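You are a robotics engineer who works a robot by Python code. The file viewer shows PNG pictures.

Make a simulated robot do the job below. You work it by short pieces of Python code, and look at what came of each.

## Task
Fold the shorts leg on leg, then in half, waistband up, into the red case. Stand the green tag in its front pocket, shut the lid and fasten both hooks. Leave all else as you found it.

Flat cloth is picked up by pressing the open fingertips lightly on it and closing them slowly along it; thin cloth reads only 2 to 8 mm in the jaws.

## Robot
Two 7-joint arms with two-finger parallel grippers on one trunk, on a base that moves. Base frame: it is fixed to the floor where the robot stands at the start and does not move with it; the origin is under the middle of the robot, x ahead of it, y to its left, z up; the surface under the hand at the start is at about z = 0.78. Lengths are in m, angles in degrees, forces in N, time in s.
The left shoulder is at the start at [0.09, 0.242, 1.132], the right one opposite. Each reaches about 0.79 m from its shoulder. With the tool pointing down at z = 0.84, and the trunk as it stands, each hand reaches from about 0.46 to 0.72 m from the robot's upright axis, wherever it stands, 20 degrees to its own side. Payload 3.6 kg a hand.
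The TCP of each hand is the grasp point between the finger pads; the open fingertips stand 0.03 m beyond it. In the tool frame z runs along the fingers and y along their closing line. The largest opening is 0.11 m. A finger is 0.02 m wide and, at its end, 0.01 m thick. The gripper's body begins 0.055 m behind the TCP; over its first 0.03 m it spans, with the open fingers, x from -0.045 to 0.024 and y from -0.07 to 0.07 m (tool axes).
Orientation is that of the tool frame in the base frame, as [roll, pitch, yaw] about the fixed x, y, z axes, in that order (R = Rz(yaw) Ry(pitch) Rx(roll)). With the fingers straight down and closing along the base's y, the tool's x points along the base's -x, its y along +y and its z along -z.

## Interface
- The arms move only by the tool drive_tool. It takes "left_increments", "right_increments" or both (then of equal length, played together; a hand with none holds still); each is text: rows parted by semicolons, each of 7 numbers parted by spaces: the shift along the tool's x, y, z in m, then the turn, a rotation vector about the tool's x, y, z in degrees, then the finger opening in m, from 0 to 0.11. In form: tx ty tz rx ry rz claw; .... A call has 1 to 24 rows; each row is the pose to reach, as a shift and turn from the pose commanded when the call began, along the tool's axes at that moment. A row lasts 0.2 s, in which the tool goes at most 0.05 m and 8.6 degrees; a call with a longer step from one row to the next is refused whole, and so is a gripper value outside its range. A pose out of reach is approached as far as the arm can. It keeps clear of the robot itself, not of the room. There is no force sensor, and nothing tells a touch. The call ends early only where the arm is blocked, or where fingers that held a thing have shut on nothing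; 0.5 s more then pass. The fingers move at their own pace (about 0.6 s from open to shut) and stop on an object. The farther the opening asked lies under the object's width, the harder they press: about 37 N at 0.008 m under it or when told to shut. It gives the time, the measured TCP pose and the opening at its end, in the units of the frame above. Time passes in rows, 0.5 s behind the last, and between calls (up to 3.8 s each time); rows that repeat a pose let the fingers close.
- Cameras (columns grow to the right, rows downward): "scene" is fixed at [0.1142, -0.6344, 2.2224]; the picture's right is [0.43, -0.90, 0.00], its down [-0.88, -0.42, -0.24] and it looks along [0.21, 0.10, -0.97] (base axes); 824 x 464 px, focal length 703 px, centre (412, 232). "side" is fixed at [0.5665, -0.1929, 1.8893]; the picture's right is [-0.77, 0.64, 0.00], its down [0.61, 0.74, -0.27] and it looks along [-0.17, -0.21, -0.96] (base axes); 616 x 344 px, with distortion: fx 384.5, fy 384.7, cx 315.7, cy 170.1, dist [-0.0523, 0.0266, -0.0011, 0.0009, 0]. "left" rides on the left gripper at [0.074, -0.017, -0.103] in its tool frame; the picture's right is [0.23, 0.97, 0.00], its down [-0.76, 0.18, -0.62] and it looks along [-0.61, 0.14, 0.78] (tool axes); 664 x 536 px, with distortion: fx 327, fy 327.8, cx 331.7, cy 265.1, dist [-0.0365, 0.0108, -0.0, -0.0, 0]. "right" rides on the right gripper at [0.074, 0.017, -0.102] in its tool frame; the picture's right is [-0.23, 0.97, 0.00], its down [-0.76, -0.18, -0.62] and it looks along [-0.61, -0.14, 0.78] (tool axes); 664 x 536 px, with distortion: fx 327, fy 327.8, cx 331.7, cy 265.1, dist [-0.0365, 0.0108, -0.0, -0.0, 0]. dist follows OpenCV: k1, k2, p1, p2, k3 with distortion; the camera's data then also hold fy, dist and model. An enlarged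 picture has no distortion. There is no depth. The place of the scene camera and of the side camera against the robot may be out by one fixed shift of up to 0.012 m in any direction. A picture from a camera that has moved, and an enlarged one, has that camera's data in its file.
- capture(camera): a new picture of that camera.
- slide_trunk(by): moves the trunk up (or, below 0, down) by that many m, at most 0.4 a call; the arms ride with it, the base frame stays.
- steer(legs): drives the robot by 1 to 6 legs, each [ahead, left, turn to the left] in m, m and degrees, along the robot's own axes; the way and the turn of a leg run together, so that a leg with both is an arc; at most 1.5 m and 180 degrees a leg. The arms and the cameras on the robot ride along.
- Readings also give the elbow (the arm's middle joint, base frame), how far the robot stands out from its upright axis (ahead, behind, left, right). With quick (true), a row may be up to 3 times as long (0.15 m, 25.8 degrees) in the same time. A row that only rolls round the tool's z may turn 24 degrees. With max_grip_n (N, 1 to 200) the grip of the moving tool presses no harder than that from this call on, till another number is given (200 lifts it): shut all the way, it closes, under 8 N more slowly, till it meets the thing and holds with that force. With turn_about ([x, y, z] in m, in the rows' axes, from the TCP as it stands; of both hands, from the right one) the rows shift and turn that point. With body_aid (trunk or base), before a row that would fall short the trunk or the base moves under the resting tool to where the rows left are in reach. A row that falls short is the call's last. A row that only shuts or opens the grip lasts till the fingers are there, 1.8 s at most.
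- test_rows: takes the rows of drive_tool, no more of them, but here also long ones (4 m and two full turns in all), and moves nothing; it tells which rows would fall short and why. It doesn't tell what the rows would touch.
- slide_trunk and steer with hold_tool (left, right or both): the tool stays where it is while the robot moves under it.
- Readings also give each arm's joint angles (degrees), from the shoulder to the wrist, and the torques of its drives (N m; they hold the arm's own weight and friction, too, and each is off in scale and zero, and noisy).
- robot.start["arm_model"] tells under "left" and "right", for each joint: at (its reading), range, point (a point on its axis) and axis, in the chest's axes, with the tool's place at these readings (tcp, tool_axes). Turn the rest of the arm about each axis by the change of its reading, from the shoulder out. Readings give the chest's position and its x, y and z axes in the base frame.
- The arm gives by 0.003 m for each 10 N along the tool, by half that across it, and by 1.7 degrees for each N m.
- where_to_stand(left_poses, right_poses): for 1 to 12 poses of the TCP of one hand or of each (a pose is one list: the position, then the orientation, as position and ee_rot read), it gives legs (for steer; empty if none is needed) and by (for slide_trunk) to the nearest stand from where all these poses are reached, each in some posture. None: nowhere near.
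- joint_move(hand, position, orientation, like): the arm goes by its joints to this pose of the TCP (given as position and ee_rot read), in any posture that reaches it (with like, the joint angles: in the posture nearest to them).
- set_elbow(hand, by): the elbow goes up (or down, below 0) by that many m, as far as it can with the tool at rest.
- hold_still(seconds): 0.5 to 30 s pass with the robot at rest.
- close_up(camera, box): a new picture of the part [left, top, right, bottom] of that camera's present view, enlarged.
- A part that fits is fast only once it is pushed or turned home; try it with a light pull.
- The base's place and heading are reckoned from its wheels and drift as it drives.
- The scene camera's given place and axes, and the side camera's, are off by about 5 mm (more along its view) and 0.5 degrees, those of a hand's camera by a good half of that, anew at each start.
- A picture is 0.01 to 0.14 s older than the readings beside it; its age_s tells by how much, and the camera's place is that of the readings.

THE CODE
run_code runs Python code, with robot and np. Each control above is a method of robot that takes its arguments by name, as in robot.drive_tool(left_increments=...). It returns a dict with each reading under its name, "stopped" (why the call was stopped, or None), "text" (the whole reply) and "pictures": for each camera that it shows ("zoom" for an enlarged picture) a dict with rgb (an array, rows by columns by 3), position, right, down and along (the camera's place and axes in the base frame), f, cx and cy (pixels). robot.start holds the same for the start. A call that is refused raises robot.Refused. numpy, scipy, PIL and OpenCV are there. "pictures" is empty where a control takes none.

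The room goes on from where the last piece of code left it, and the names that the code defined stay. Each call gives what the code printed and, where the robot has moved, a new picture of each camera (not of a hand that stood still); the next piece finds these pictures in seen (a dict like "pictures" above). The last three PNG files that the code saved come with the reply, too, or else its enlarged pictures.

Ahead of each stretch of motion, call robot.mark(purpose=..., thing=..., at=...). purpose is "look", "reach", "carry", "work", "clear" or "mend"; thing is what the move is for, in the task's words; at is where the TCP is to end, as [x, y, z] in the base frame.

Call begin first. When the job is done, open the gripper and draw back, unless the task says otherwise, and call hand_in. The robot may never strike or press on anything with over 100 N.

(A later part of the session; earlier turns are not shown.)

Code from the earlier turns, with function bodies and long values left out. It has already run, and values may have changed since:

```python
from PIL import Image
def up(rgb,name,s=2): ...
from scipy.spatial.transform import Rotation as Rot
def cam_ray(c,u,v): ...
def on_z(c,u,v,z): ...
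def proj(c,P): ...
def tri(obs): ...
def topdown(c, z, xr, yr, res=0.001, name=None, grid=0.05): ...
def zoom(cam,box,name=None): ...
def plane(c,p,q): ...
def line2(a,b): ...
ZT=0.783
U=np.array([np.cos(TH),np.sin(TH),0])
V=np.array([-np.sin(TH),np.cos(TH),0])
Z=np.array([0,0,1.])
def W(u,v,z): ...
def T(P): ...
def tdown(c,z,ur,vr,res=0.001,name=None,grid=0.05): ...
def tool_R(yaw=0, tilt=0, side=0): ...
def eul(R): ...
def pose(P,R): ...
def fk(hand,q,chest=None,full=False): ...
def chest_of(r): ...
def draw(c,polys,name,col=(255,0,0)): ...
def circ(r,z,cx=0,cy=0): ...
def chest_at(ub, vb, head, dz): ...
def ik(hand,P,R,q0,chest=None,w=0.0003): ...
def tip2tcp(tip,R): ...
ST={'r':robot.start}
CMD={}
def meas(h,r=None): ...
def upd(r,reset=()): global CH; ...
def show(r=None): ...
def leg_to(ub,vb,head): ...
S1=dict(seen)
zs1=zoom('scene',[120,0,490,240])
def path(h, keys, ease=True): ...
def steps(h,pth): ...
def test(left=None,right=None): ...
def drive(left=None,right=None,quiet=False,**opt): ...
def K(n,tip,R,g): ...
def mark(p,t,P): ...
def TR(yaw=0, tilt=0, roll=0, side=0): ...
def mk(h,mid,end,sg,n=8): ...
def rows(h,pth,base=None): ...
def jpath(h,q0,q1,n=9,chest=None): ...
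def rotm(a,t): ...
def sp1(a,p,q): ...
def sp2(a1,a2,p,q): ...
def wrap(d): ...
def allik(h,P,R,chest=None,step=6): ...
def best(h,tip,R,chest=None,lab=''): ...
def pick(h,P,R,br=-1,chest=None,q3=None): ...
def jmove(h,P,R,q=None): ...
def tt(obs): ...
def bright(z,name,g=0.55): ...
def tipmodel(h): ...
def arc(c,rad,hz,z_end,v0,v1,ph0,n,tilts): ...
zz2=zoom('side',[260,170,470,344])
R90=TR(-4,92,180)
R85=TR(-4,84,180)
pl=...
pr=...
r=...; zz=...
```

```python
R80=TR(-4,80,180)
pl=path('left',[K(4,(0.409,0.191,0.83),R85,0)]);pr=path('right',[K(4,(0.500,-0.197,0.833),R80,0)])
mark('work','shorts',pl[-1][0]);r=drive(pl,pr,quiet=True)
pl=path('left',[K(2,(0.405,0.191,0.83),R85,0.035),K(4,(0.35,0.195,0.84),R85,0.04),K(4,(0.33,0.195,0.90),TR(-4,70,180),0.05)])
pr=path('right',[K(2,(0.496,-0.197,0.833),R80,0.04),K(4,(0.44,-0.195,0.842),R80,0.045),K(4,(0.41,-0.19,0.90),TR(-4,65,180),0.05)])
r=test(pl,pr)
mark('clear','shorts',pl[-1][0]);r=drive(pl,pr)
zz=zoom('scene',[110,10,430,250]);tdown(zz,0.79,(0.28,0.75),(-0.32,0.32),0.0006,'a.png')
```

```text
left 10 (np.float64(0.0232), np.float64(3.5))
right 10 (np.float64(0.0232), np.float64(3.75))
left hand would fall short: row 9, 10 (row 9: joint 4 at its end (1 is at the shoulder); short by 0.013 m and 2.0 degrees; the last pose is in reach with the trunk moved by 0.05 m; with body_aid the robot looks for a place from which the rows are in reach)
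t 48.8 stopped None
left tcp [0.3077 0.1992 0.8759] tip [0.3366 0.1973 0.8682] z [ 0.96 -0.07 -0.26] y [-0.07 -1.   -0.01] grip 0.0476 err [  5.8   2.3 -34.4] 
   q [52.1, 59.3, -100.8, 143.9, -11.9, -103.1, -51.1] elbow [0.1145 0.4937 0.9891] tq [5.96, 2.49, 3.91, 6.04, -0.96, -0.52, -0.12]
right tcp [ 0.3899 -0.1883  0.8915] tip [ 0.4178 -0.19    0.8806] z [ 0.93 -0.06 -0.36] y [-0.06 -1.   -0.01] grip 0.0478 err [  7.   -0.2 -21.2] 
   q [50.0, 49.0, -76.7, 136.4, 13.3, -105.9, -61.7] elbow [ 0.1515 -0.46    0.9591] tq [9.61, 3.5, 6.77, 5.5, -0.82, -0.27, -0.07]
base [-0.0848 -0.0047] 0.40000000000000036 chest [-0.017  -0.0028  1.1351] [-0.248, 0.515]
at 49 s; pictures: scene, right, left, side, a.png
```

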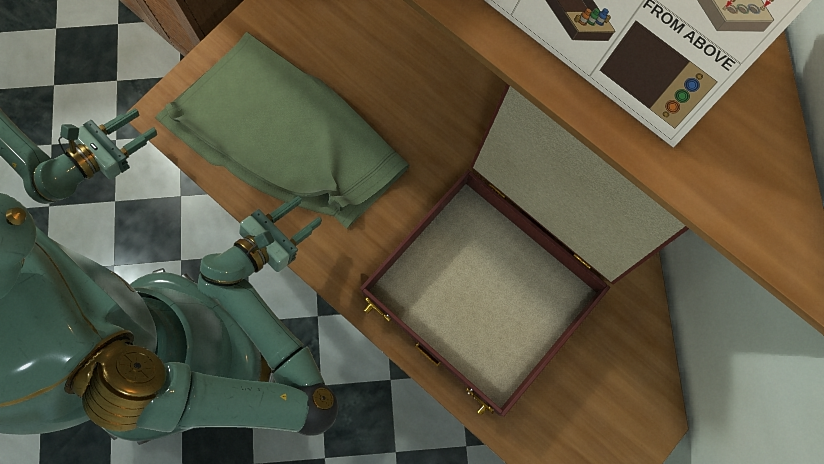

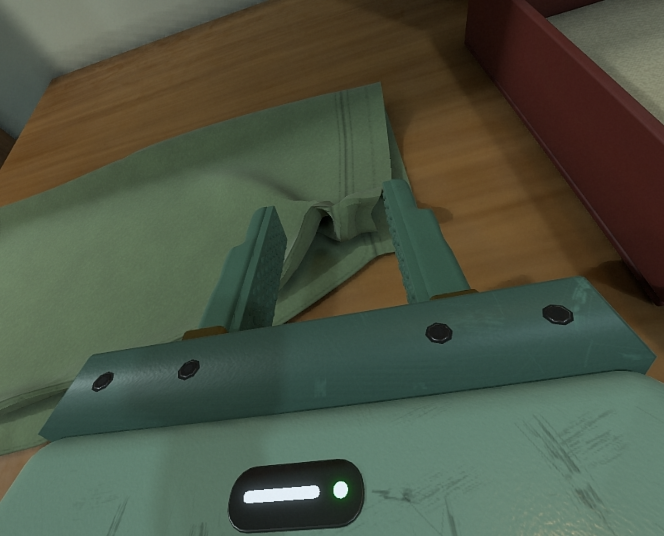

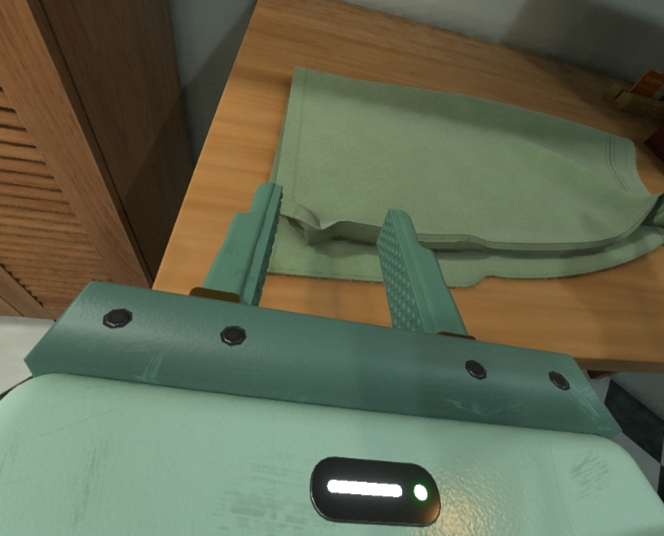

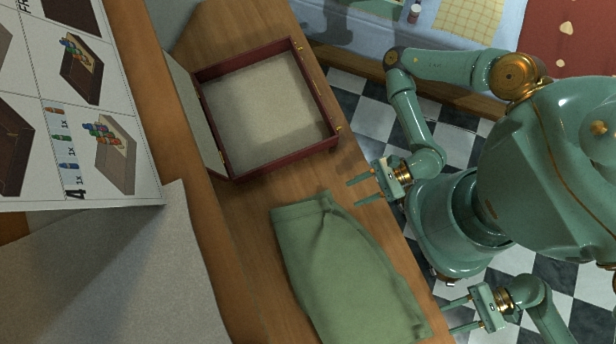

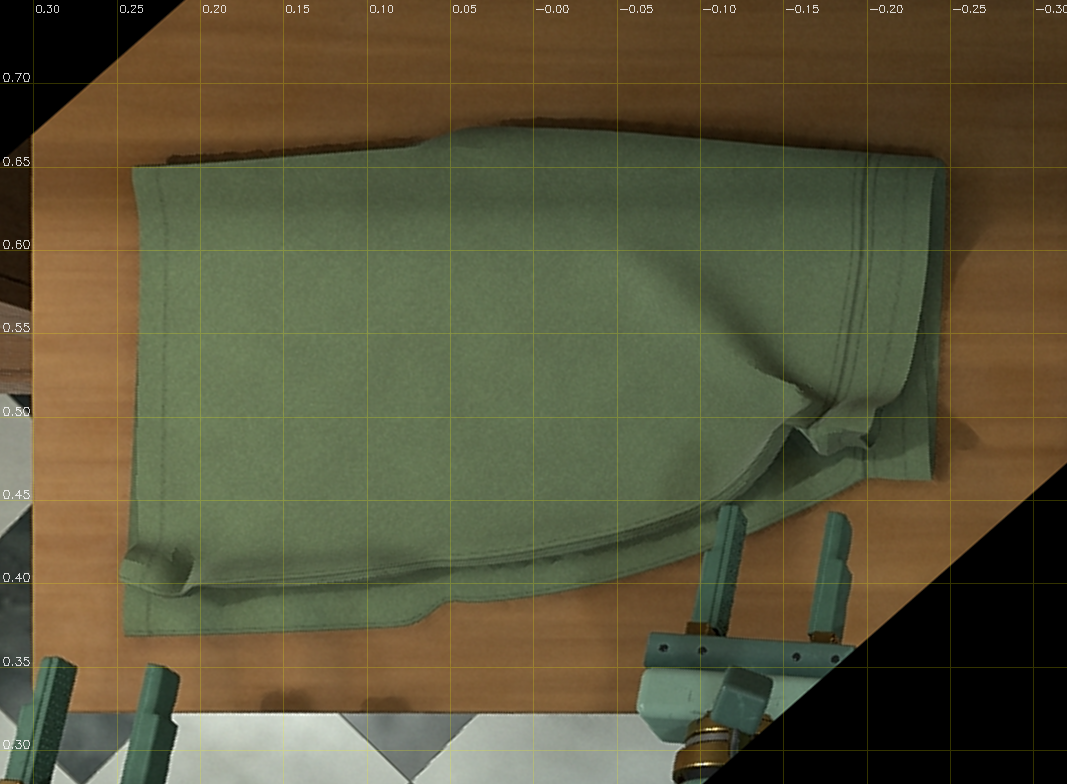

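```python
print(ST['r']['text'][-900:])
S7=dict(seen)
a=zoom('right',[240,160,440,320],'a.png');b=zoom('left',[240,170,520,330],'b.png');c=zoom('side',[280,180,450,344],'c.png')
```

```text
ques: [5.96, 2.49, 3.91, 6.04, -0.96, -0.52, -0.12]
left_elbow: [0.2461, 0.443, 0.9891]
left hand out of reach, approached as far as the arm can: row 9 (row 9: joint 4 at its end (1 is at the shoulder); short by 0.013 m and 2.0 degrees)
right_position: [0.3229, -0.2885, 0.8915]
right_ee_rot: [-179.2, -68.6, -20.4]
right_grip_width: 0.0478
right_joint angles: [50.0, 49.0, -76.7, 136.4, 13.3, -105.9, -61.7]
right_joint torques: [9.61, 3.5, 6.77, 5.5, -0.82, -0.27, -0.07]
right_elbow: [0.0188, -0.4839, 0.9591]
left joints allow a turn about the tool's z of: [160.0, -350.0]
right joints allow a turn about the tool's z of: [240.0, -170.0]
trunk travel left (down, up): [-0.248, 0.515]
robot x, y, heading: [-0.0828, 0.0189, -15.6]
stands out: [0.51, 0.33, 0.56, 0.53]
chest position: [-0.0171, 0.002, 1.1351]
chest axes: [[0.9441, -0.2636, -0.198], [0.269, 0.9632, 0.0], [0.1907, -0.0533, 0.9802]]
at 49 s; pictures: a.png, b.png, c.png
```

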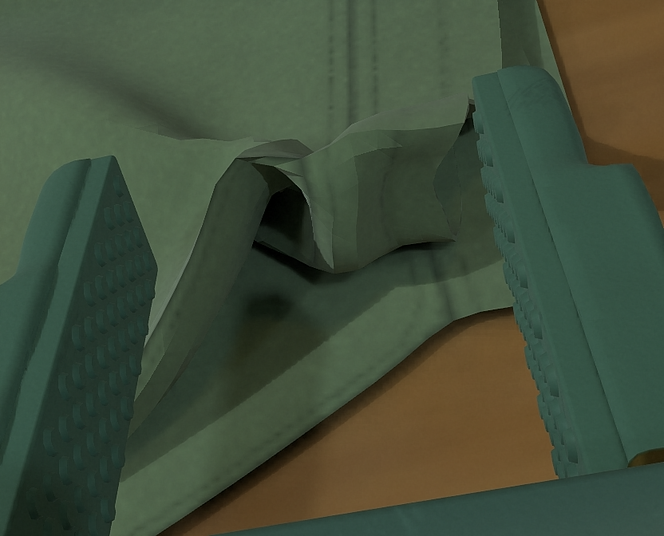

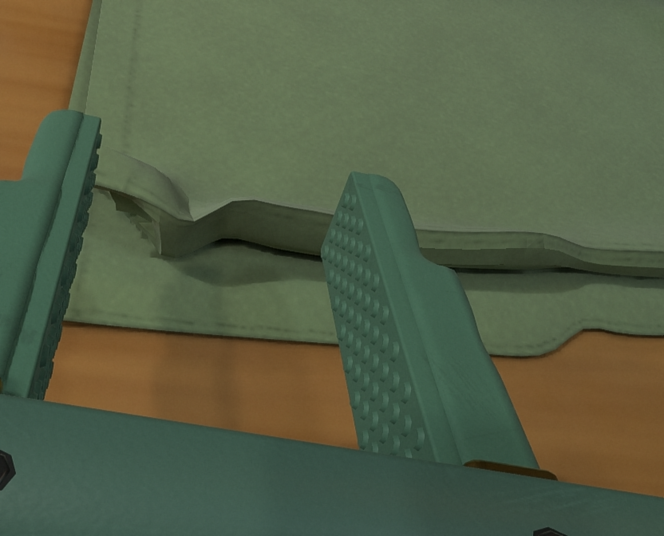

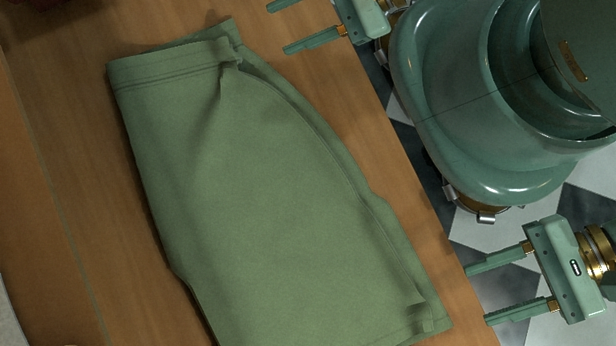

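```python
def sync():
    for h in('left','right'): CMD[h]=meas(h)+(CMD[h][2],)
sync()
def lineT(a,b,v=-0.5):
    d=np.cross(a[0],b[0]);d/=np.linalg.norm(d)
    P=np.linalg.solve(np.array([a[0],b[0],V]),[a[1],b[1],v]);return T(P),T(d)
up(S7['side']['rgb'],'a.png',2)
r1=S1['right']
print('bed frame low',lineT(plane(r1,(124,0),(145,188)),plane(S7['side'],(330,67),(500,121))))
print('bed frame top',lineT(plane(r1,(108,0),(134,190)),plane(S7['side'],(330,50),(500,105))))
print('bed mattress',lineT(plane(r1,(86,0),(114,205)),plane(S7['side'],(330,45),(500,100))))
zc=zoom('scene',[350,70,700,430]);zd=zoom('side',[150,25,350,195])
Image.fromarray(zc['rgb']).resize((1648,928),Image.LANCZOS).save('b.png');Image.fromarray(zd['rgb']).resize((1232,692),Image.LANCZOS).save('c.png')
```

```text
bed frame low (array([-0.5156, -0.5   , -0.0387]), array([ 0.5587, -0.7674, -0.3147]))
bed frame top (array([-0.1984, -0.5   ,  0.4646]), array([ 0.6441, -0.7486, -0.1573]))
bed mattress (array([-0.2211, -0.5   ,  0.475 ]), array([ 0.223 , -0.7567, -0.6146]))
at 49 s; pictures: a.png, b.png, c.png
```

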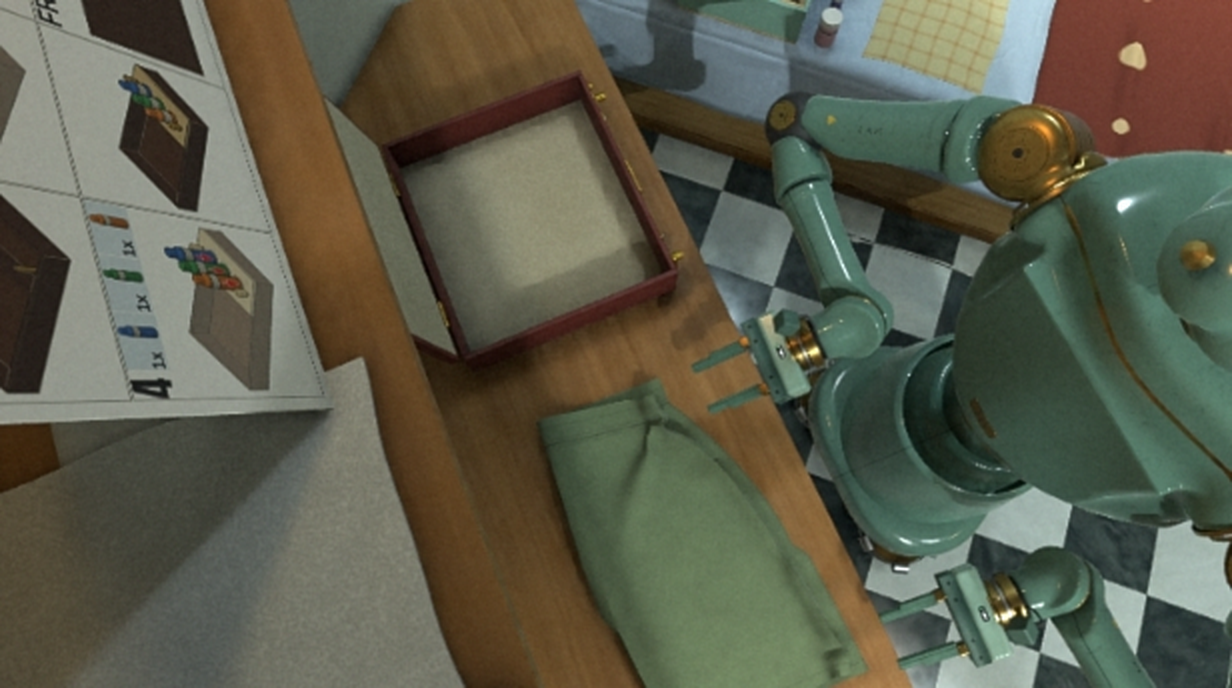

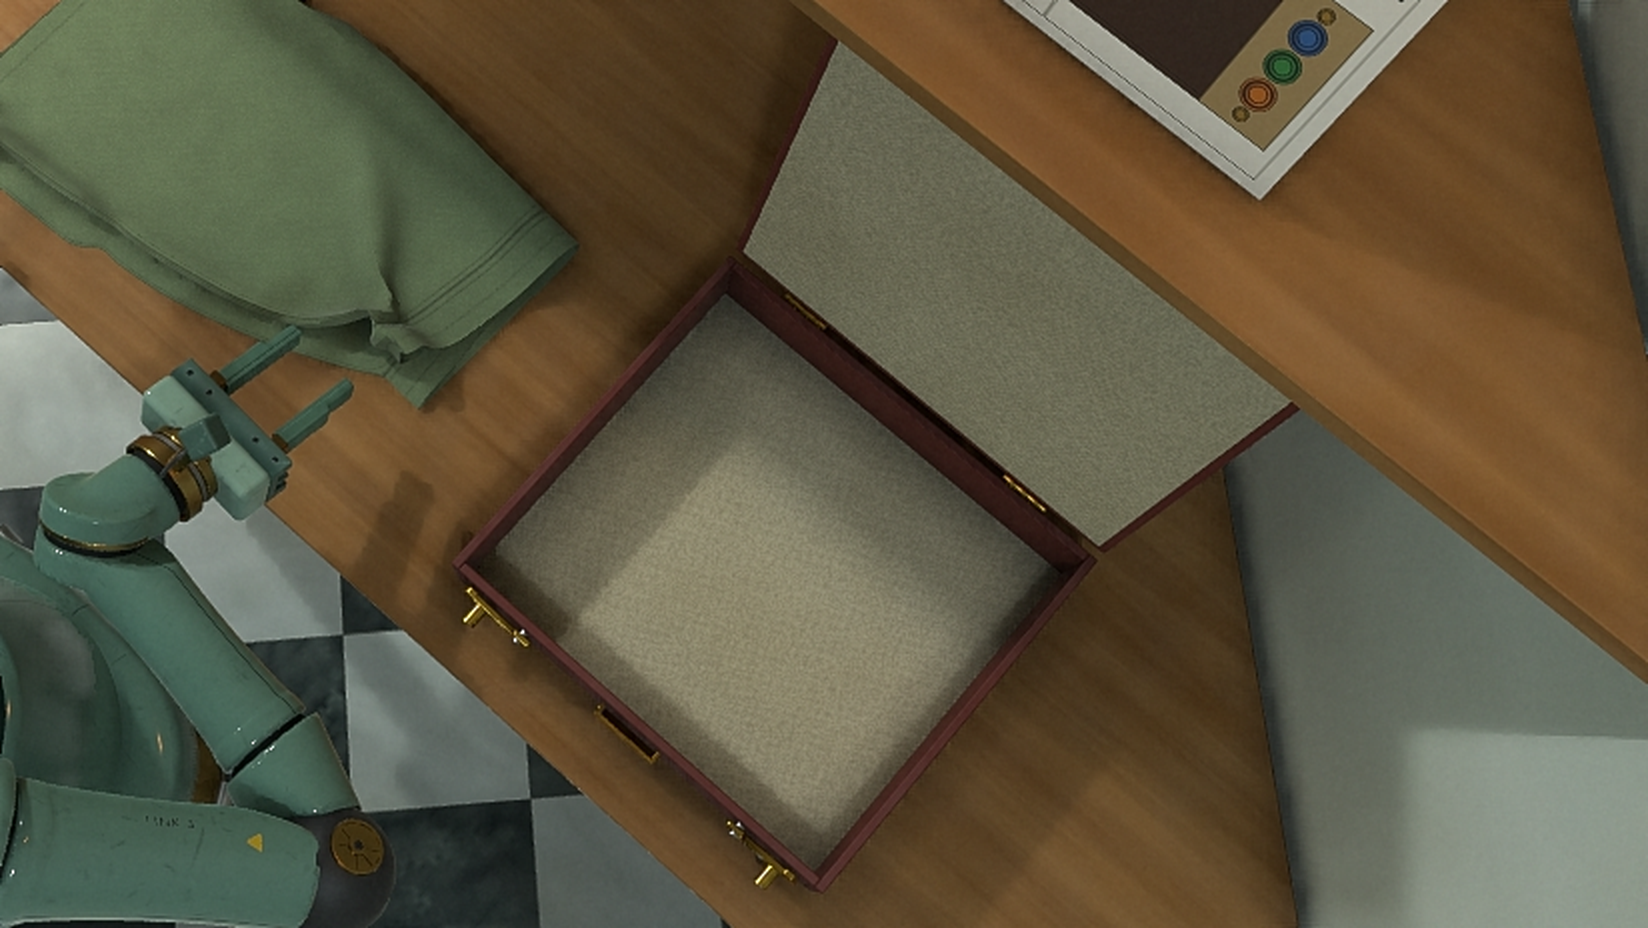

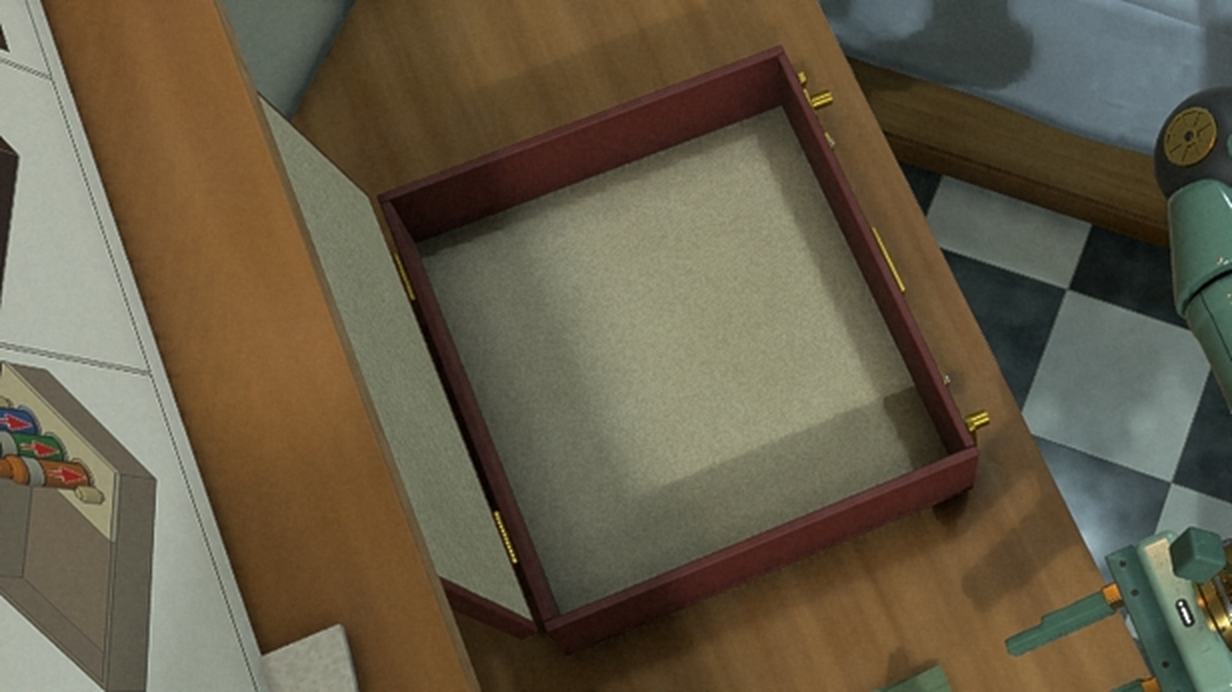

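```python
def t2(a,b): return tt([(zc,a[0]/2,a[1]/2),(zd,b[0]/2,b[1]/2)])
print('rim outer FL',t2((454,565),(978,447)));print('rim outer FR',t2((822,892),(780,46)))
print('rim outer BR',t2((1097,561),(379,197)));print('rim outer BL',t2((733,256),(548,632)))
print('rim inner FL',t2((471,565),(963,447)));print('rim inner FR',t2((818,874),(775,57)))
print('rim inner BR',t2((1079,560),(393,202)));print('rim inner BL',t2((733,273),(553,619)))
print('floor BL',t2((726,294),(562,614)));print('floor FR',t2((816,868),(780,106)))
print('lid low left',t2((743,249),(530,619)));print('lid low right',t2((1098,546),(366,195)))
pL=lambda c,p,q:plane(c,(p[0]/2,p[1]/2),(q[0]/2,q[1]/2))
for a,b in[(((743,249),(837,44)),((530,619),(442,575))),(((1098,546),(1291,403)),((366,195),(259,94)))]:
    A=pL(zc,*a);B=pL(zd,*b);d=np.cross(A[0],B[0]);d/=np.linalg.norm(d)*np.sign(d[2]);P=np.linalg.solve(np.array([A[0],B[0],Z]),[A[1],B[1],0.87]);print('lid edge',T(P),T(d))
for zz_ in(0.0,0.15,0.3):
    print(zz_,'side',T(on_z(S7['side'],325,65,zz_)),T(on_z(S7['side'],497,121,zz_)),'right',T(on_z(r1,124,0,zz_)),T(on_z(r1,145,188,zz_)))
```

```text
rim outer FL (array([ 0.3814, -0.3608,  0.8682]), array([0.0004, 0.0004]))
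rim outer FR (array([ 0.3822, -0.7227,  0.8587]), array([0.001, 0.001]))
rim outer BR (array([ 0.7069, -0.7238,  0.8579]), array([0.0005, 0.0005]))
rim outer BL (array([ 0.7077, -0.3584,  0.8624]), array([0.0017, 0.0017]))
rim inner FL (array([ 0.3899, -0.3685,  0.8587]), array([0.0005, 0.0005]))
rim inner FR (array([ 0.39  , -0.7121,  0.8632]), array([0.0013, 0.0013]))
rim inner BR (array([ 0.6979, -0.7128,  0.8617]), array([0., 0.]))
rim inner BL (array([ 0.7005, -0.3671,  0.8558]), array([0.0001, 0.0001]))
floor BL (array([ 0.6922, -0.3726,  0.8372]), array([0.0033, 0.0033]))
floor FR (array([ 0.394 , -0.7127,  0.8002]), array([0.0023, 0.0023]))
lid low left (array([ 0.7122, -0.3644,  0.8831]), array([0.0002, 0.0002]))
lid low right (array([ 0.712 , -0.7158,  0.8766]), array([0.0008, 0.0008]))
lid edge [ 0.7099 -0.3644  0.87  ] [ 0.1705 -0.0102  0.9853]
lid edge [ 0.7114 -0.7158  0.87  ] [ 0.1699 -0.0118  0.9854]
0.0 side [ 0.0985 -1.046  -0.    ] [-0.6095 -0.3747  0.    ] right [-0.1017 -0.8803  0.    ] [ 0.3063 -1.2815  0.    ]
0.15 side [ 0.1381 -0.9652  0.15  ] [-0.5136 -0.3472  0.15  ] right [-0.0596 -0.8178  0.15  ] [ 0.2945 -1.1661  0.15  ]
0.3 side [ 0.1777 -0.8845  0.3   ] [-0.4178 -0.3198  0.3   ] right [-0.0176 -0.7553  0.3   ] [ 0.2827 -1.0506  0.3   ]
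at 49 s; pictures: none, as the robot has not moved
```

```python
def RC(yaw,tilt=0,lean=0):
    # vertical tool with given yaw (0: camera on the near side), then leaning to +u by tilt and to +v by lean
    return Rot.from_rotvec(V*np.radians(-tilt)).as_matrix()@Rot.from_rotvec(U*np.radians(lean)).as_matrix()@tool_R(yaw,0)
def bestB(h,tip,R,chest):
    s=[x for x in allik(h,tip2tcp(W(*tip),R),R,chest) if x[0][2]<20 and x[0][1]<100 and x[0][5]<0]
    if not s: return 'none'
    x=max(s,key=lambda x:x[1]);return 'm%d %s el%s'%(x[1],x[0].round().astype(int),T(x[2]).round(2))
for A,B,dz in[((0.06,0.0,-25),(0.06,-0.50,0),0.1),((0.06,0.0,-25),(0.06,-0.48,-10),0.17),((0.03,0.0,-20),(0.03,-0.52,5),0.17)]:
    cA=chest_at(*A,dz);cB=chest_at(*B,dz);print(A,B,dz)
    for lab,c,tl,tr,R in[('pinch',cA,(0.645,-0.017,0.787),(0.418,0,0.787),RC(176)),('lift',cA,(0.60,-0.017,1.06),(0.375,0,1.06),RC(176)),('turned',cA,(0.50,-0.10,1.125),(0.42,-0.31,1.125),RC(245)),
        ('over',cB,(0.55,-0.44,1.125),(0.55,-0.667,1.125),RC(270,10)),('back',cB,(0.66,-0.44,1.03),(0.66,-0.667,1.03),RC(270,15)),('end',cB,(0.425,-0.44,0.82),(0.425,-0.667,0.82),RC(270,20))]:
        print('  ',lab,'L',bestB('left',tl,R,c),'R',bestB('right',tr,R,c))
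```

```text
(0.06, 0.0, -25) (0.06, -0.5, 0) 0.1
   pinch L m59 [ 73  37 -87  79  94 -86 -89] el[0.53 0.23 1.11] R m8 [  60  -14  -93   76   83 -106  -75] el[ 0.28 -0.26  1.04]
   lift L m30 [ 115   46  -99  106  133 -107  -66] el[0.54 0.27 1.28] R m9 [120 -14 -93 102 135 -95 -59] el[ 0.34 -0.28  1.32]
   turned L m18 [ 122   30  -93  109  145 -111   25] el[0.54 0.19 1.33] R m17 [ 116   35  -87  108  146 -120 -155] el[ 0.21 -0.51  1.3 ]
   over L m31 [ 121   23  -93  103  133 -108   24] el[ 0.43 -0.16  1.33] R m23 [ 101   39  -69  112  138 -135 -149] el[ 0.41 -0.92  1.24]
   back L m40 [ 101   18  -87   83  108 -104    8] el[ 0.46 -0.19  1.23] R m8 [ 132   23 -135   92  123  -61  163] el[ 0.41 -0.85  1.37]
   end L m47 [  64   25  -99  123   66 -113   48] el[ 0.38 -0.15  1.05] R m31 [  75   45 -111  132   56  -95 -140] el[ 0.36 -0.94  1.11]
(0.06, 0.0, -25) (0.06, -0.48, -10) 0.17
   pinch L m53 [ 69  30 -93  66  91 -73 -98] el[0.52 0.2  1.15] R m6 [ 52 -16 -93  62  71 -95 -88] el[ 0.26 -0.23  1.08]
   lift L m42 [  96   46  -87  106  121 -110  -64] el[0.54 0.27 1.28] R m9 [ 100  -14  -93  102  122 -106  -51] el[ 0.35 -0.29  1.29]
   turned L m31 [ 116   30  -99  113  132 -101   22] el[0.55 0.18 1.37] R m25 [  91   33  -69  112  139 -137 -142] el[ 0.22 -0.51  1.26]
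   over L m42 [ 116   34  -99  115  122 -102   32] el[ 0.48 -0.15  1.37] R m16 [  81   24  -57  105  127 -148 -151] el[ 0.37 -0.88  1.21]
   back L m53 [  91   31  -87   93   98 -101   15] el[ 0.49 -0.17  1.25] R m14 [ 118   12 -129   78  119  -59  157] el[ 0.4  -0.83  1.37]
   end L m53 [  43   30  -87  116   48 -109   41] el[ 0.36 -0.15  1.06] R m30 [   2    8  -27  115   27 -101  139] el[ 0.08 -0.76  0.99]
(0.03, 0.0, -20) (0.03, -0.52, 5) 0.17
   pinch L m39 [  72   17  -93   45   97  -73 -112] el[0.47 0.16 1.15] R m8 [ 56 -14 -93  60  74 -92 -88] el[ 0.26 -0.23  1.09]
   lift L m43 [  88   35  -75   93  121 -121  -67] el[0.5  0.25 1.25] R m13 [ 100   -9  -93  100  122 -106  -53] el[ 0.34 -0.29  1.29]
   turned L m31 [ 105   24  -87  101  132 -115   21] el[0.51 0.19 1.32] R m26 [  91   37  -69  110  138 -135 -144] el[ 0.22 -0.51  1.26]
   over L m41 [ 105   18  -87   95  120 -110   18] el[ 0.4  -0.18  1.32] R m21 [  86   41  -63  112  126 -135 -150] el[ 0.4  -0.92  1.25]
   back L m31 [ 96   8 -93  66 101 -90  -8] el[ 0.41 -0.23  1.27] R m12 [  52  -10    3   88   48 -148  152] el[ 0.36 -0.68  1.09]
   end L m45 [  49   22  -87  106   50 -100   21] el[ 0.28 -0.16  1.07] R m30 [  72   41 -117  119   46  -83 -139] el[ 0.37 -0.92  1.17]
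at 49 s; pictures: none, as the robot has not moved
```

```python
for A,B,dz in[((0.035,0.08,-30),(0.05,-0.50,0),0.15),((0.05,0.07,-20),(0.05,-0.50,-5),0.15),((0.06,0.03,-15),(0.06,-0.50,-5),0.15)]:
    cA=chest_at(*A,dz);cB=chest_at(*B,dz);print(A,B,dz)
    for lab,c,tl,tr,y,ti in[('pinch',cA,(0.645,-0.017,0.787),(0.418,0,0.787),-4,0),('lift',cA,(0.645,-0.017,1.04),(0.418,0,1.04),-4,0),('turned',cA,(0.55,-0.0,1.125),(0.47,-0.21,1.125),90+A[2]-B[2],0),
        ('over',cB,(0.54,-0.44,1.125),(0.54,-0.667,1.125),90,10),('back',cB,(0.66,-0.44,1.03),(0.66,-0.667,1.03),90,15),('end',cB,(0.425,-0.44,0.82),(0.425,-0.667,0.82),90,20)]:
        print('  ',lab,'L',bestB('left',tl,RC(y+180,ti),c),'R',bestB('right',tr,RC(y,ti),c))
```

```text
(0.035, 0.08, -30) (0.05, -0.5, 0) 0.15
   pinch L m47 [ 73  24 -93  55  97 -75 -98] el[0.51 0.2  1.14] R m11 [ 59 -11 -93  66  78 -95  85] el[ 0.23 -0.21  1.08]
   lift L m44 [  89   36  -75   83  120 -119  -69] el[0.54 0.25 1.23] R m14 [ 100   -9  -93   92  122 -106  108] el[ 0.29 -0.26  1.27]
   turned L m28 [ 117   43  -99  107  136 -107    7] el[0.54 0.29 1.35] R m30 [ 103   14  -81   85  134 -124   24] el[ 0.24 -0.37  1.3 ]
   over L m39 [ 113   24  -93  106  125 -106   25] el[ 0.43 -0.16  1.34] R m40 [ 123   42 -105  115  124  -96   10] el[ 0.38 -0.93  1.37]
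   back L m39 [  94   17  -87   80  101 -100    4] el[ 0.45 -0.2   1.25] R m56 [ 94  33 -87  89 101 -97  -4] el[ 0.42 -0.89  1.25]
   end L m47 [  48   25  -87  114   53 -109   32] el[ 0.32 -0.15  1.05] R m66 [ 38  44 -75 123  47 -98  16] el[ 0.26 -0.94  1.07]
(0.05, 0.07, -20) (0.05, -0.5, -5) 0.15
   pinch L m30 [  73    8  -93   41   97  -77 -105] el[0.48 0.19 1.13] R m23 [ 59   1 -93  81  78 -97  98] el[ 0.28 -0.24  1.07]
   lift L m44 [  93   22  -81   75  119 -115  -74] el[0.53 0.25 1.25] R m25 [ 100    3  -93  105  121 -106  120] el[ 0.35 -0.28  1.27]
   turned L m28 [ 108   29  -87  100  136 -117   26] el[0.53 0.29 1.32] R m28 [ 113   32  -93  102  136 -111   11] el[ 0.26 -0.41  1.34]
   over L m39 [ 119   31  -99  111  125 -101   26] el[ 0.44 -0.16  1.36] R m40 [ 113   35  -93  109  124 -105   12] el[ 0.37 -0.93  1.34]
   back L m48 [  94   25  -87   87  101 -101    9] el[ 0.46 -0.19  1.25] R m47 [ 98  24 -93  82 103 -91  -9] el[ 0.4  -0.88  1.27]
   end L m52 [  47   30  -87  117   53 -110   37] el[ 0.34 -0.15  1.05] R m62 [ 45  39 -81 119  49 -97  15] el[ 0.25 -0.94  1.07]
(0.06, 0.03, -15) (0.06, -0.5, -5) 0.15
   pinch L m31 [  73    8  -93   46   96  -78 -105] el[0.48 0.18 1.13] R m23 [ 57   1 -93  83  77 -99 106] el[ 0.31 -0.26  1.06]
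   lift L m43 [  93   21  -81   77  120 -115  -75] el[0.52 0.24 1.24] R m24 [ 100    2  -93  107  121 -106  128] el[ 0.39 -0.29  1.27]
   turned L m28 [ 113   29  -93  103  136 -110   24] el[0.51 0.29 1.34] R m27 [ 118   35  -99  111  136 -104   12] el[ 0.3  -0.44  1.36]
   over L m39 [ 119   31  -99  114  125 -101   28] el[ 0.45 -0.16  1.36] R m40 [118  35 -99 112 124 -99  11] el[ 0.38 -0.93  1.36]
   back L m48 [  94   26  -87   90  101 -102   11] el[ 0.47 -0.18  1.25] R m48 [ 98  26 -93  85 103 -92  -6] el[ 0.41 -0.88  1.27]
   end L m52 [  51   30  -93  119   54 -109   42] el[ 0.36 -0.15  1.06] R m62 [ 43  40 -81 121  48 -98  16] el[ 0.25 -0.94  1.07]
at 49 s; pictures: none, as the robot has not moved
```

```python
def ok(r): return 'every row is in reach' in r['text']
_drive=drive
def drive(left=None,right=None,quiet=False,**opt):
    n=len(left if left is not None else right);i=0
    nch=int(np.ceil(n/24));size=int(np.ceil(n/nch))
    while i<n:
        kw=dict(opt)
        for h,p in(('left',left),('right',right)):
            if p is not None: kw[h+'_increments']=rows(h,p[i:i+size])
        r=robot.drive_tool(**kw);upd(r);bad=bool(r['stopped']) or 'out of reach' in r['text']
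        for h,p in(('left',left),('right',right)):
            if p is not None:
                CMD[h]=p[i:i+size][-1]
                if bad: CMD[h]=meas(h,r)+(CMD[h][2],)
        i+=size
        if bad: print('CUT SHORT',r['stopped'],[l for l in r['text'].split('\n') if 'reach' in l]);break
    r['bad']=bad
    if not quiet: show()
    return r
mark('reach','shorts',W(0.645,-0.017,0.817))
r=robot.slide_trunk(by=0.14);upd(r);sync()
r=robot.steer(legs=[leg_to(0.05,0.06,-23)]);upd(r);sync();show()
```

```text
t 53.2 stopped None
left tcp [0.4887 0.0877 1.0153] tip [0.5145 0.0744 1.0077] z [ 0.86 -0.44 -0.25] y [-0.46 -0.89  0.  ] grip 0.0476 err [0. 0. 0.] 
   q [21.4, 55.6, -66.4, 138.3, -15.0, -83.5, -71.1] elbow [0.3433 0.4604 1.0879] tq [6.24, 4.2, 4.8, 6.27, -0.79, -0.11, -0.2]
right tcp [ 0.4101 -0.2998  1.0314] tip [ 0.435  -0.3125  1.0204] z [ 0.83 -0.42 -0.37] y [-0.46 -0.89 -0.  ] grip 0.0478 err [0. 0. 0.] 
   q [32.9, 42.9, -59.0, 128.9, 10.0, -94.1, -78.4] elbow [ 0.0373 -0.4096  1.0651] tq [9.52, 3.21, 6.64, 5.62, -0.81, -0.11, -0.03]
base [0.0449 0.0626] -23.200000000000003 chest [0.072  0.0496 1.2753] [-0.389, 0.374]
at 53 s; pictures: scene, right, left, side
```

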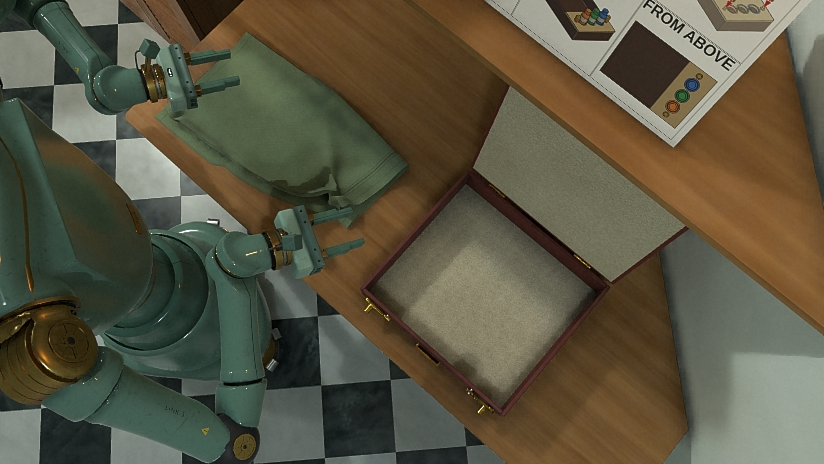

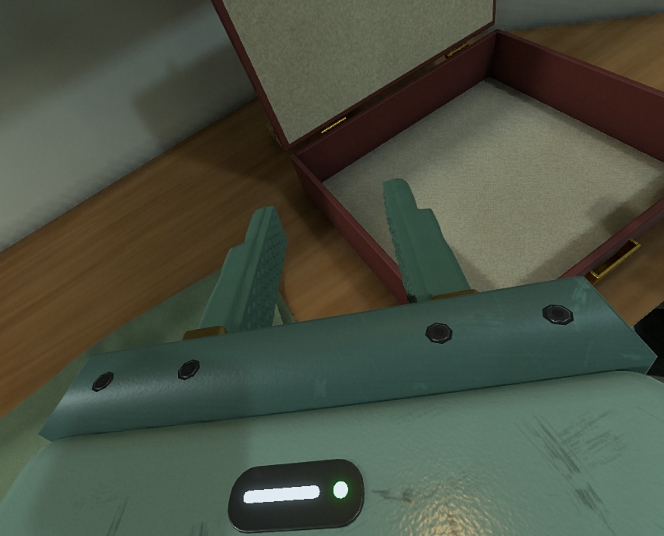

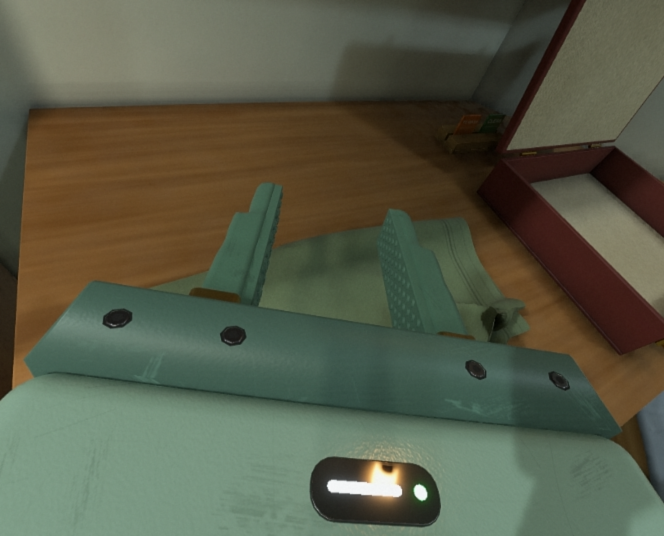

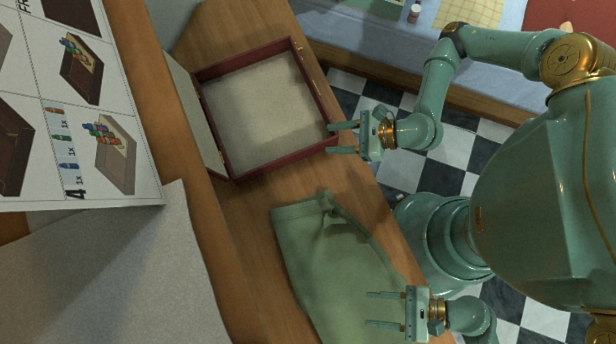

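```python
S8=dict(seen)
t5=zoom('left',[420,85,530,175]);bright(t5,'a.png')
k5=zoom('right',[260,0,664,326])
RL=RC(176);RR=RC(-4)
pl=path('left',[K(12,(0.60,0.02,0.93),TR(-14,35,180),0.06),K(12,(0.645,-0.017,0.835),RL,0.07)])
pr=path('right',[K(8,(0.44,-0.22,0.97),TR(-20,40,135),0.055),K(8,(0.43,-0.10,0.90),TR(-12,17,68),0.065),K(8,(0.418,0.0,0.835),RR,0.07)])
r=test(pl,pr)
```

```text
left 24 (np.float64(0.0117), np.float64(3.54))
right 24 (np.float64(0.0175), np.float64(7.97))
every row is in reach
at 53 s; pictures: scene, side, a.png
```

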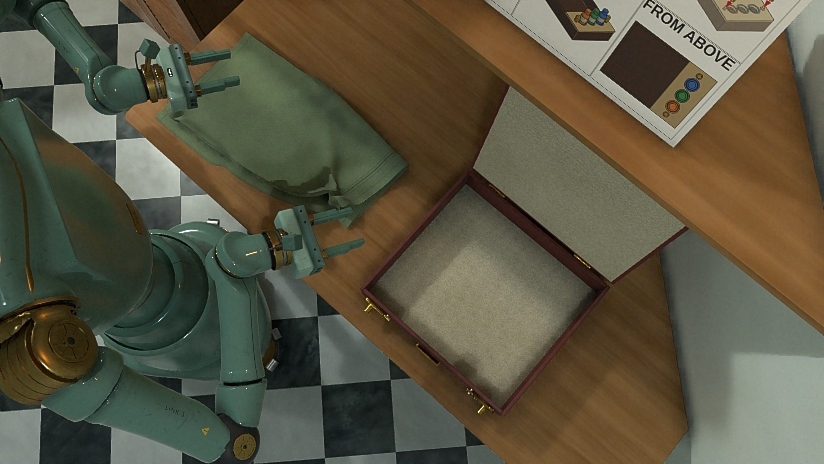

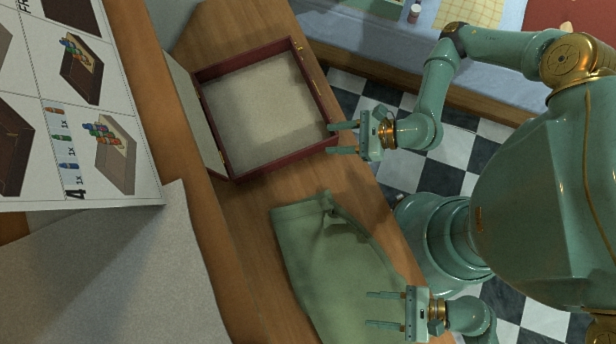

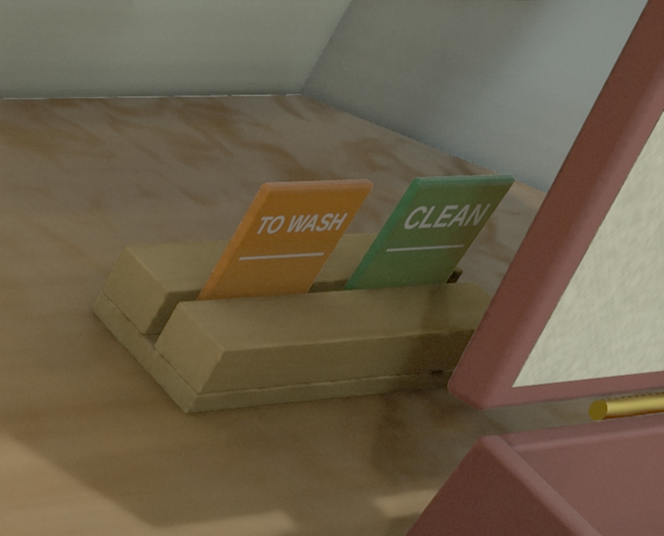

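```python
mark('reach','shorts',pl[-1][0]);r=drive(pl,pr)
S9=dict(seen)
a=tdown(S9['left'],0.787,(0.55,0.75),(-0.2,0.2),0.0005,None,0.02);b=tdown(S9['right'],0.787,(0.3,0.5),(-0.2,0.2),0.0005,None,0.02)
Image.fromarray(np.vstack([a[:398,:798],b[:398,:798]])).save('a.png')
```

```text
t 60.2 stopped None
left tcp [ 0.6447 -0.0173  0.8653] tip [ 0.6446 -0.0172  0.8353] z [-0.01  0.   -1.  ] y [-0.07 -1.   -0.  ] grip 0.0686 err [-0.3 -0.3  0.3] 
   q [59.0, 6.9, -47.3, 41.1, 72.0, -101.3, -106.4] elbow [0.4348 0.1744 1.1089] tq [16.51, -1.3, 3.46, 5.73, 0.01, -0.01, -0.17]
right tcp [0.4171 0.0005 0.8647] tip [0.417  0.0003 0.8347] z [-0. -0. -1.] y [ 0.07  1.   -0.01] grip 0.0689 err [-0.9  0.5 -0.3] 
   q [34.0, -12.7, -55.9, 75.6, 63.6, -128.3, 85.5] elbow [ 0.1788 -0.1589  1.022 ] tq [10.35, -3.59, 3.31, 7.18, 0.16, 0.0, -0.05]
base [0.0446 0.0625] -23.200000000000003 chest [0.0714 0.0494 1.2756] [-0.389, 0.374]
at 60 s; pictures: scene, right, left, side, a.png
```

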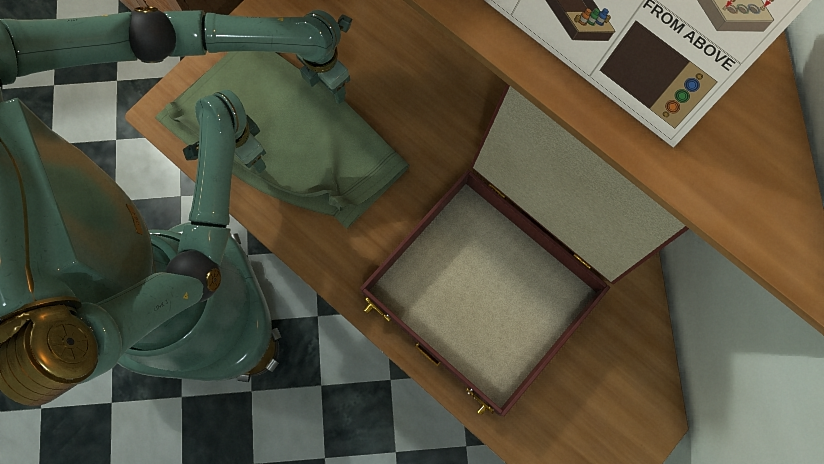

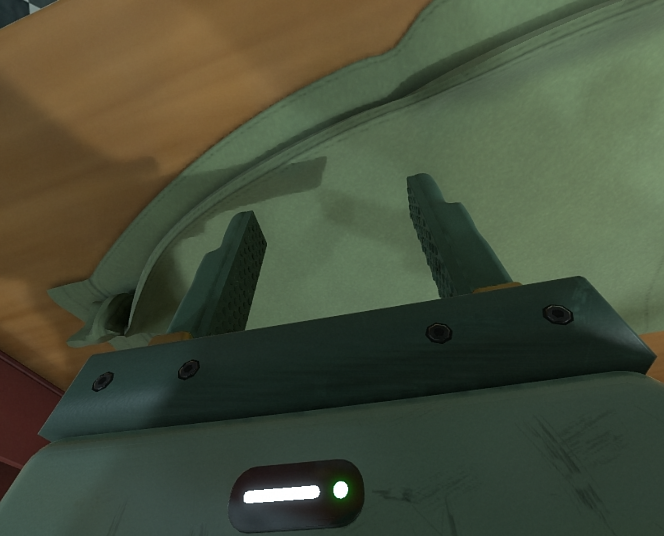

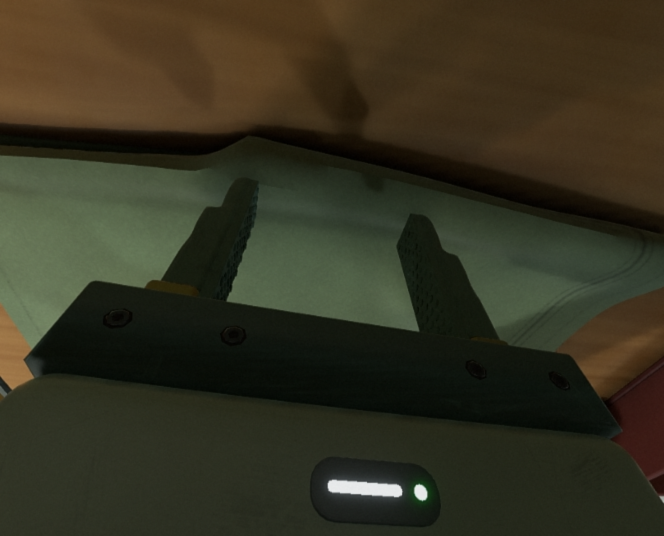

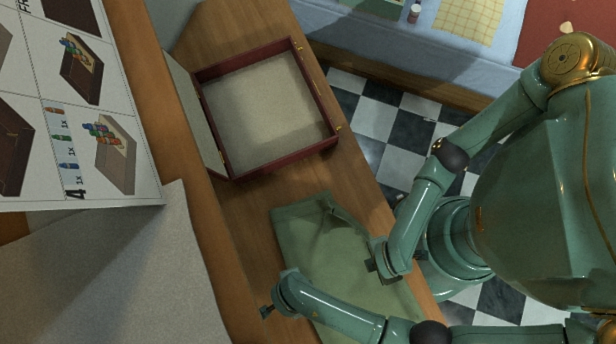

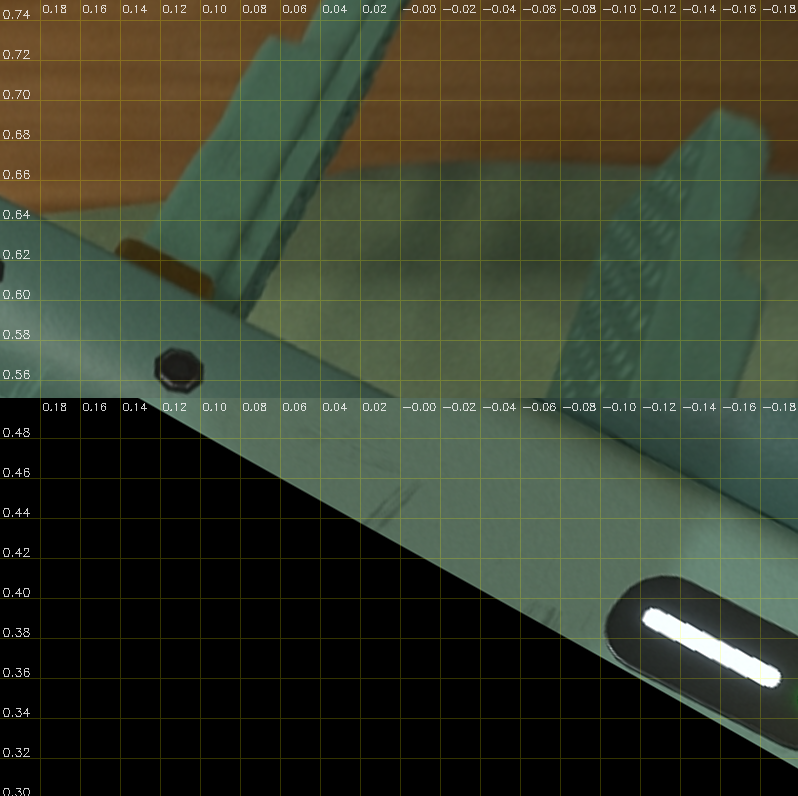

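```python
S9=dict(seen)
a=tdown(S9['left'],0.79,(0.55,0.72),(-0.3,0.3),0.0005,None,0.02);b=tdown(S9['right'],0.785,(0.3,0.52),(-0.3,0.3),0.0005,None,0.02)
im=np.vstack([a[:338,:1198],b[:438,:1198]]);Image.fromarray((255*(im/255.)**0.7).astype(np.uint8)).save('a.png')
print('bottom notch',T(on_z(S9['right'],393,48,0.782)),'waist corner',T(on_z(S9['right'],49,291,0.782)),'crotch',T(on_z(S9['left'],250,137,0.80)))
print('scene notch',T(on_z(zs1,*proj(zs1,W(0.387,0.06,ZT))[0],ZT)))
```

```text
bottom notch [0.3674 0.0463 0.782 ] waist corner [ 0.4457 -0.2428  0.782 ] crotch [0.6615 0.0268 0.8   ]
scene notch [0.387 0.06  0.783]
at 60 s; pictures: a.png
```

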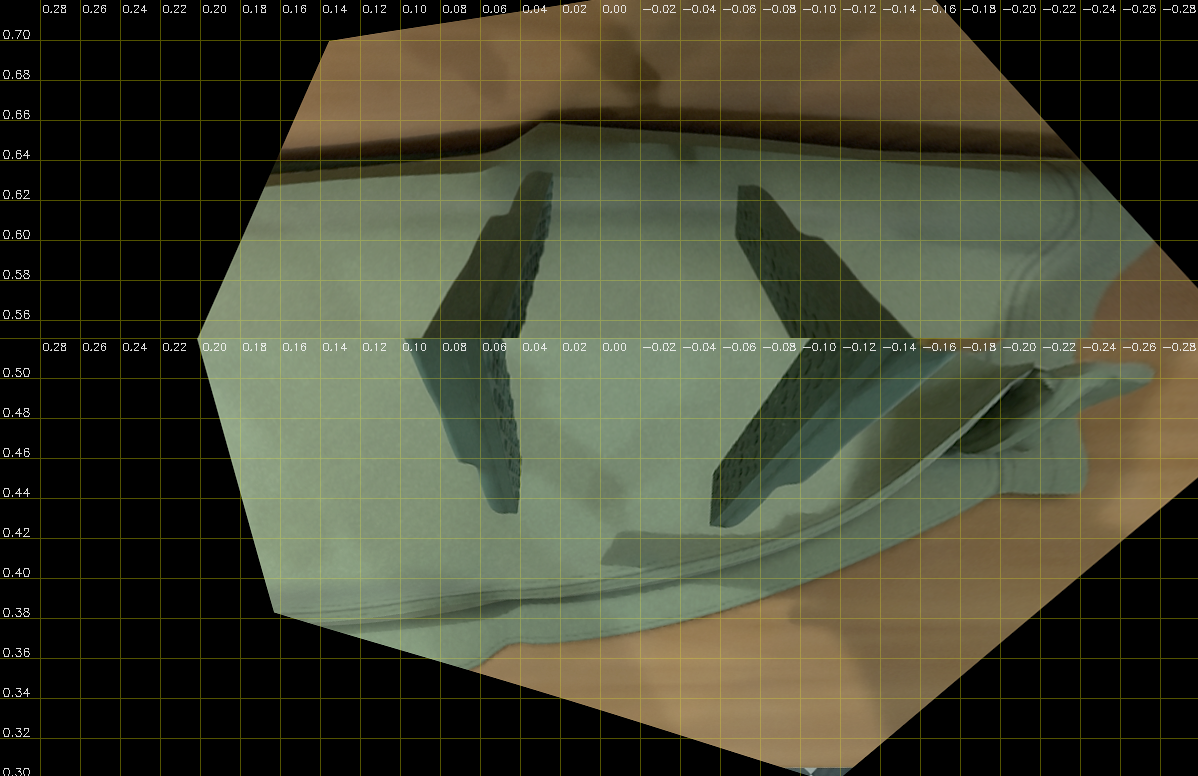

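```python
pl=path('left',[K(3,(0.638,-0.016,0.802),RL,0.07),K(3,(0.637,-0.016,0.785),RL,0.07)])
pr=path('right',[K(3,(0.411,-0.001,0.80),RR,0.07),K(3,(0.410,-0.001,0.780),RR,0.07)])
r=test(pl,pr)
if ok(r): mark('reach','shorts',pl[-1][0]);r=drive(pl,pr)
```

```text
left 6 (np.float64(0.0134), np.float64(0.0))
right 6 (np.float64(0.0139), np.float64(0.0))
every row is in reach
t 61.8 stopped None
left tcp [ 0.6367 -0.0156  0.818 ] tip [ 0.6367 -0.0156  0.788 ] z [ 0.  0. -1.] y [-0.07 -1.   -0.  ] grip 0.0684 err [-0.3  0.4  3. ] 
   q [58.6, 2.9, -49.1, 29.0, 67.0, -88.8, -115.0] elbow [0.4248 0.1543 1.1059] tq [13.12, -1.73, 2.25, 4.88, 0.09, 0.43, -0.21]
right tcp [ 0.4086 -0.0001  0.8119] tip [ 0.4085 -0.0001  0.7819] z [-0. -0. -1.] y [ 0.06  1.   -0.  ] grip 0.0689 err [-1.4  0.9  1.9] 
   q [32.9, -11.0, -59.9, 68.9, 56.3, -113.4, 77.4] elbow [ 0.1709 -0.1644  1.016 ] tq [8.71, -2.5, 2.62, 6.12, 0.05, -0.07, -0.06]
base [0.0446 0.0625] -23.1 chest [0.0705 0.05   1.2759] [-0.389, 0.374]
at 62 s; pictures: scene, right, left, side
```

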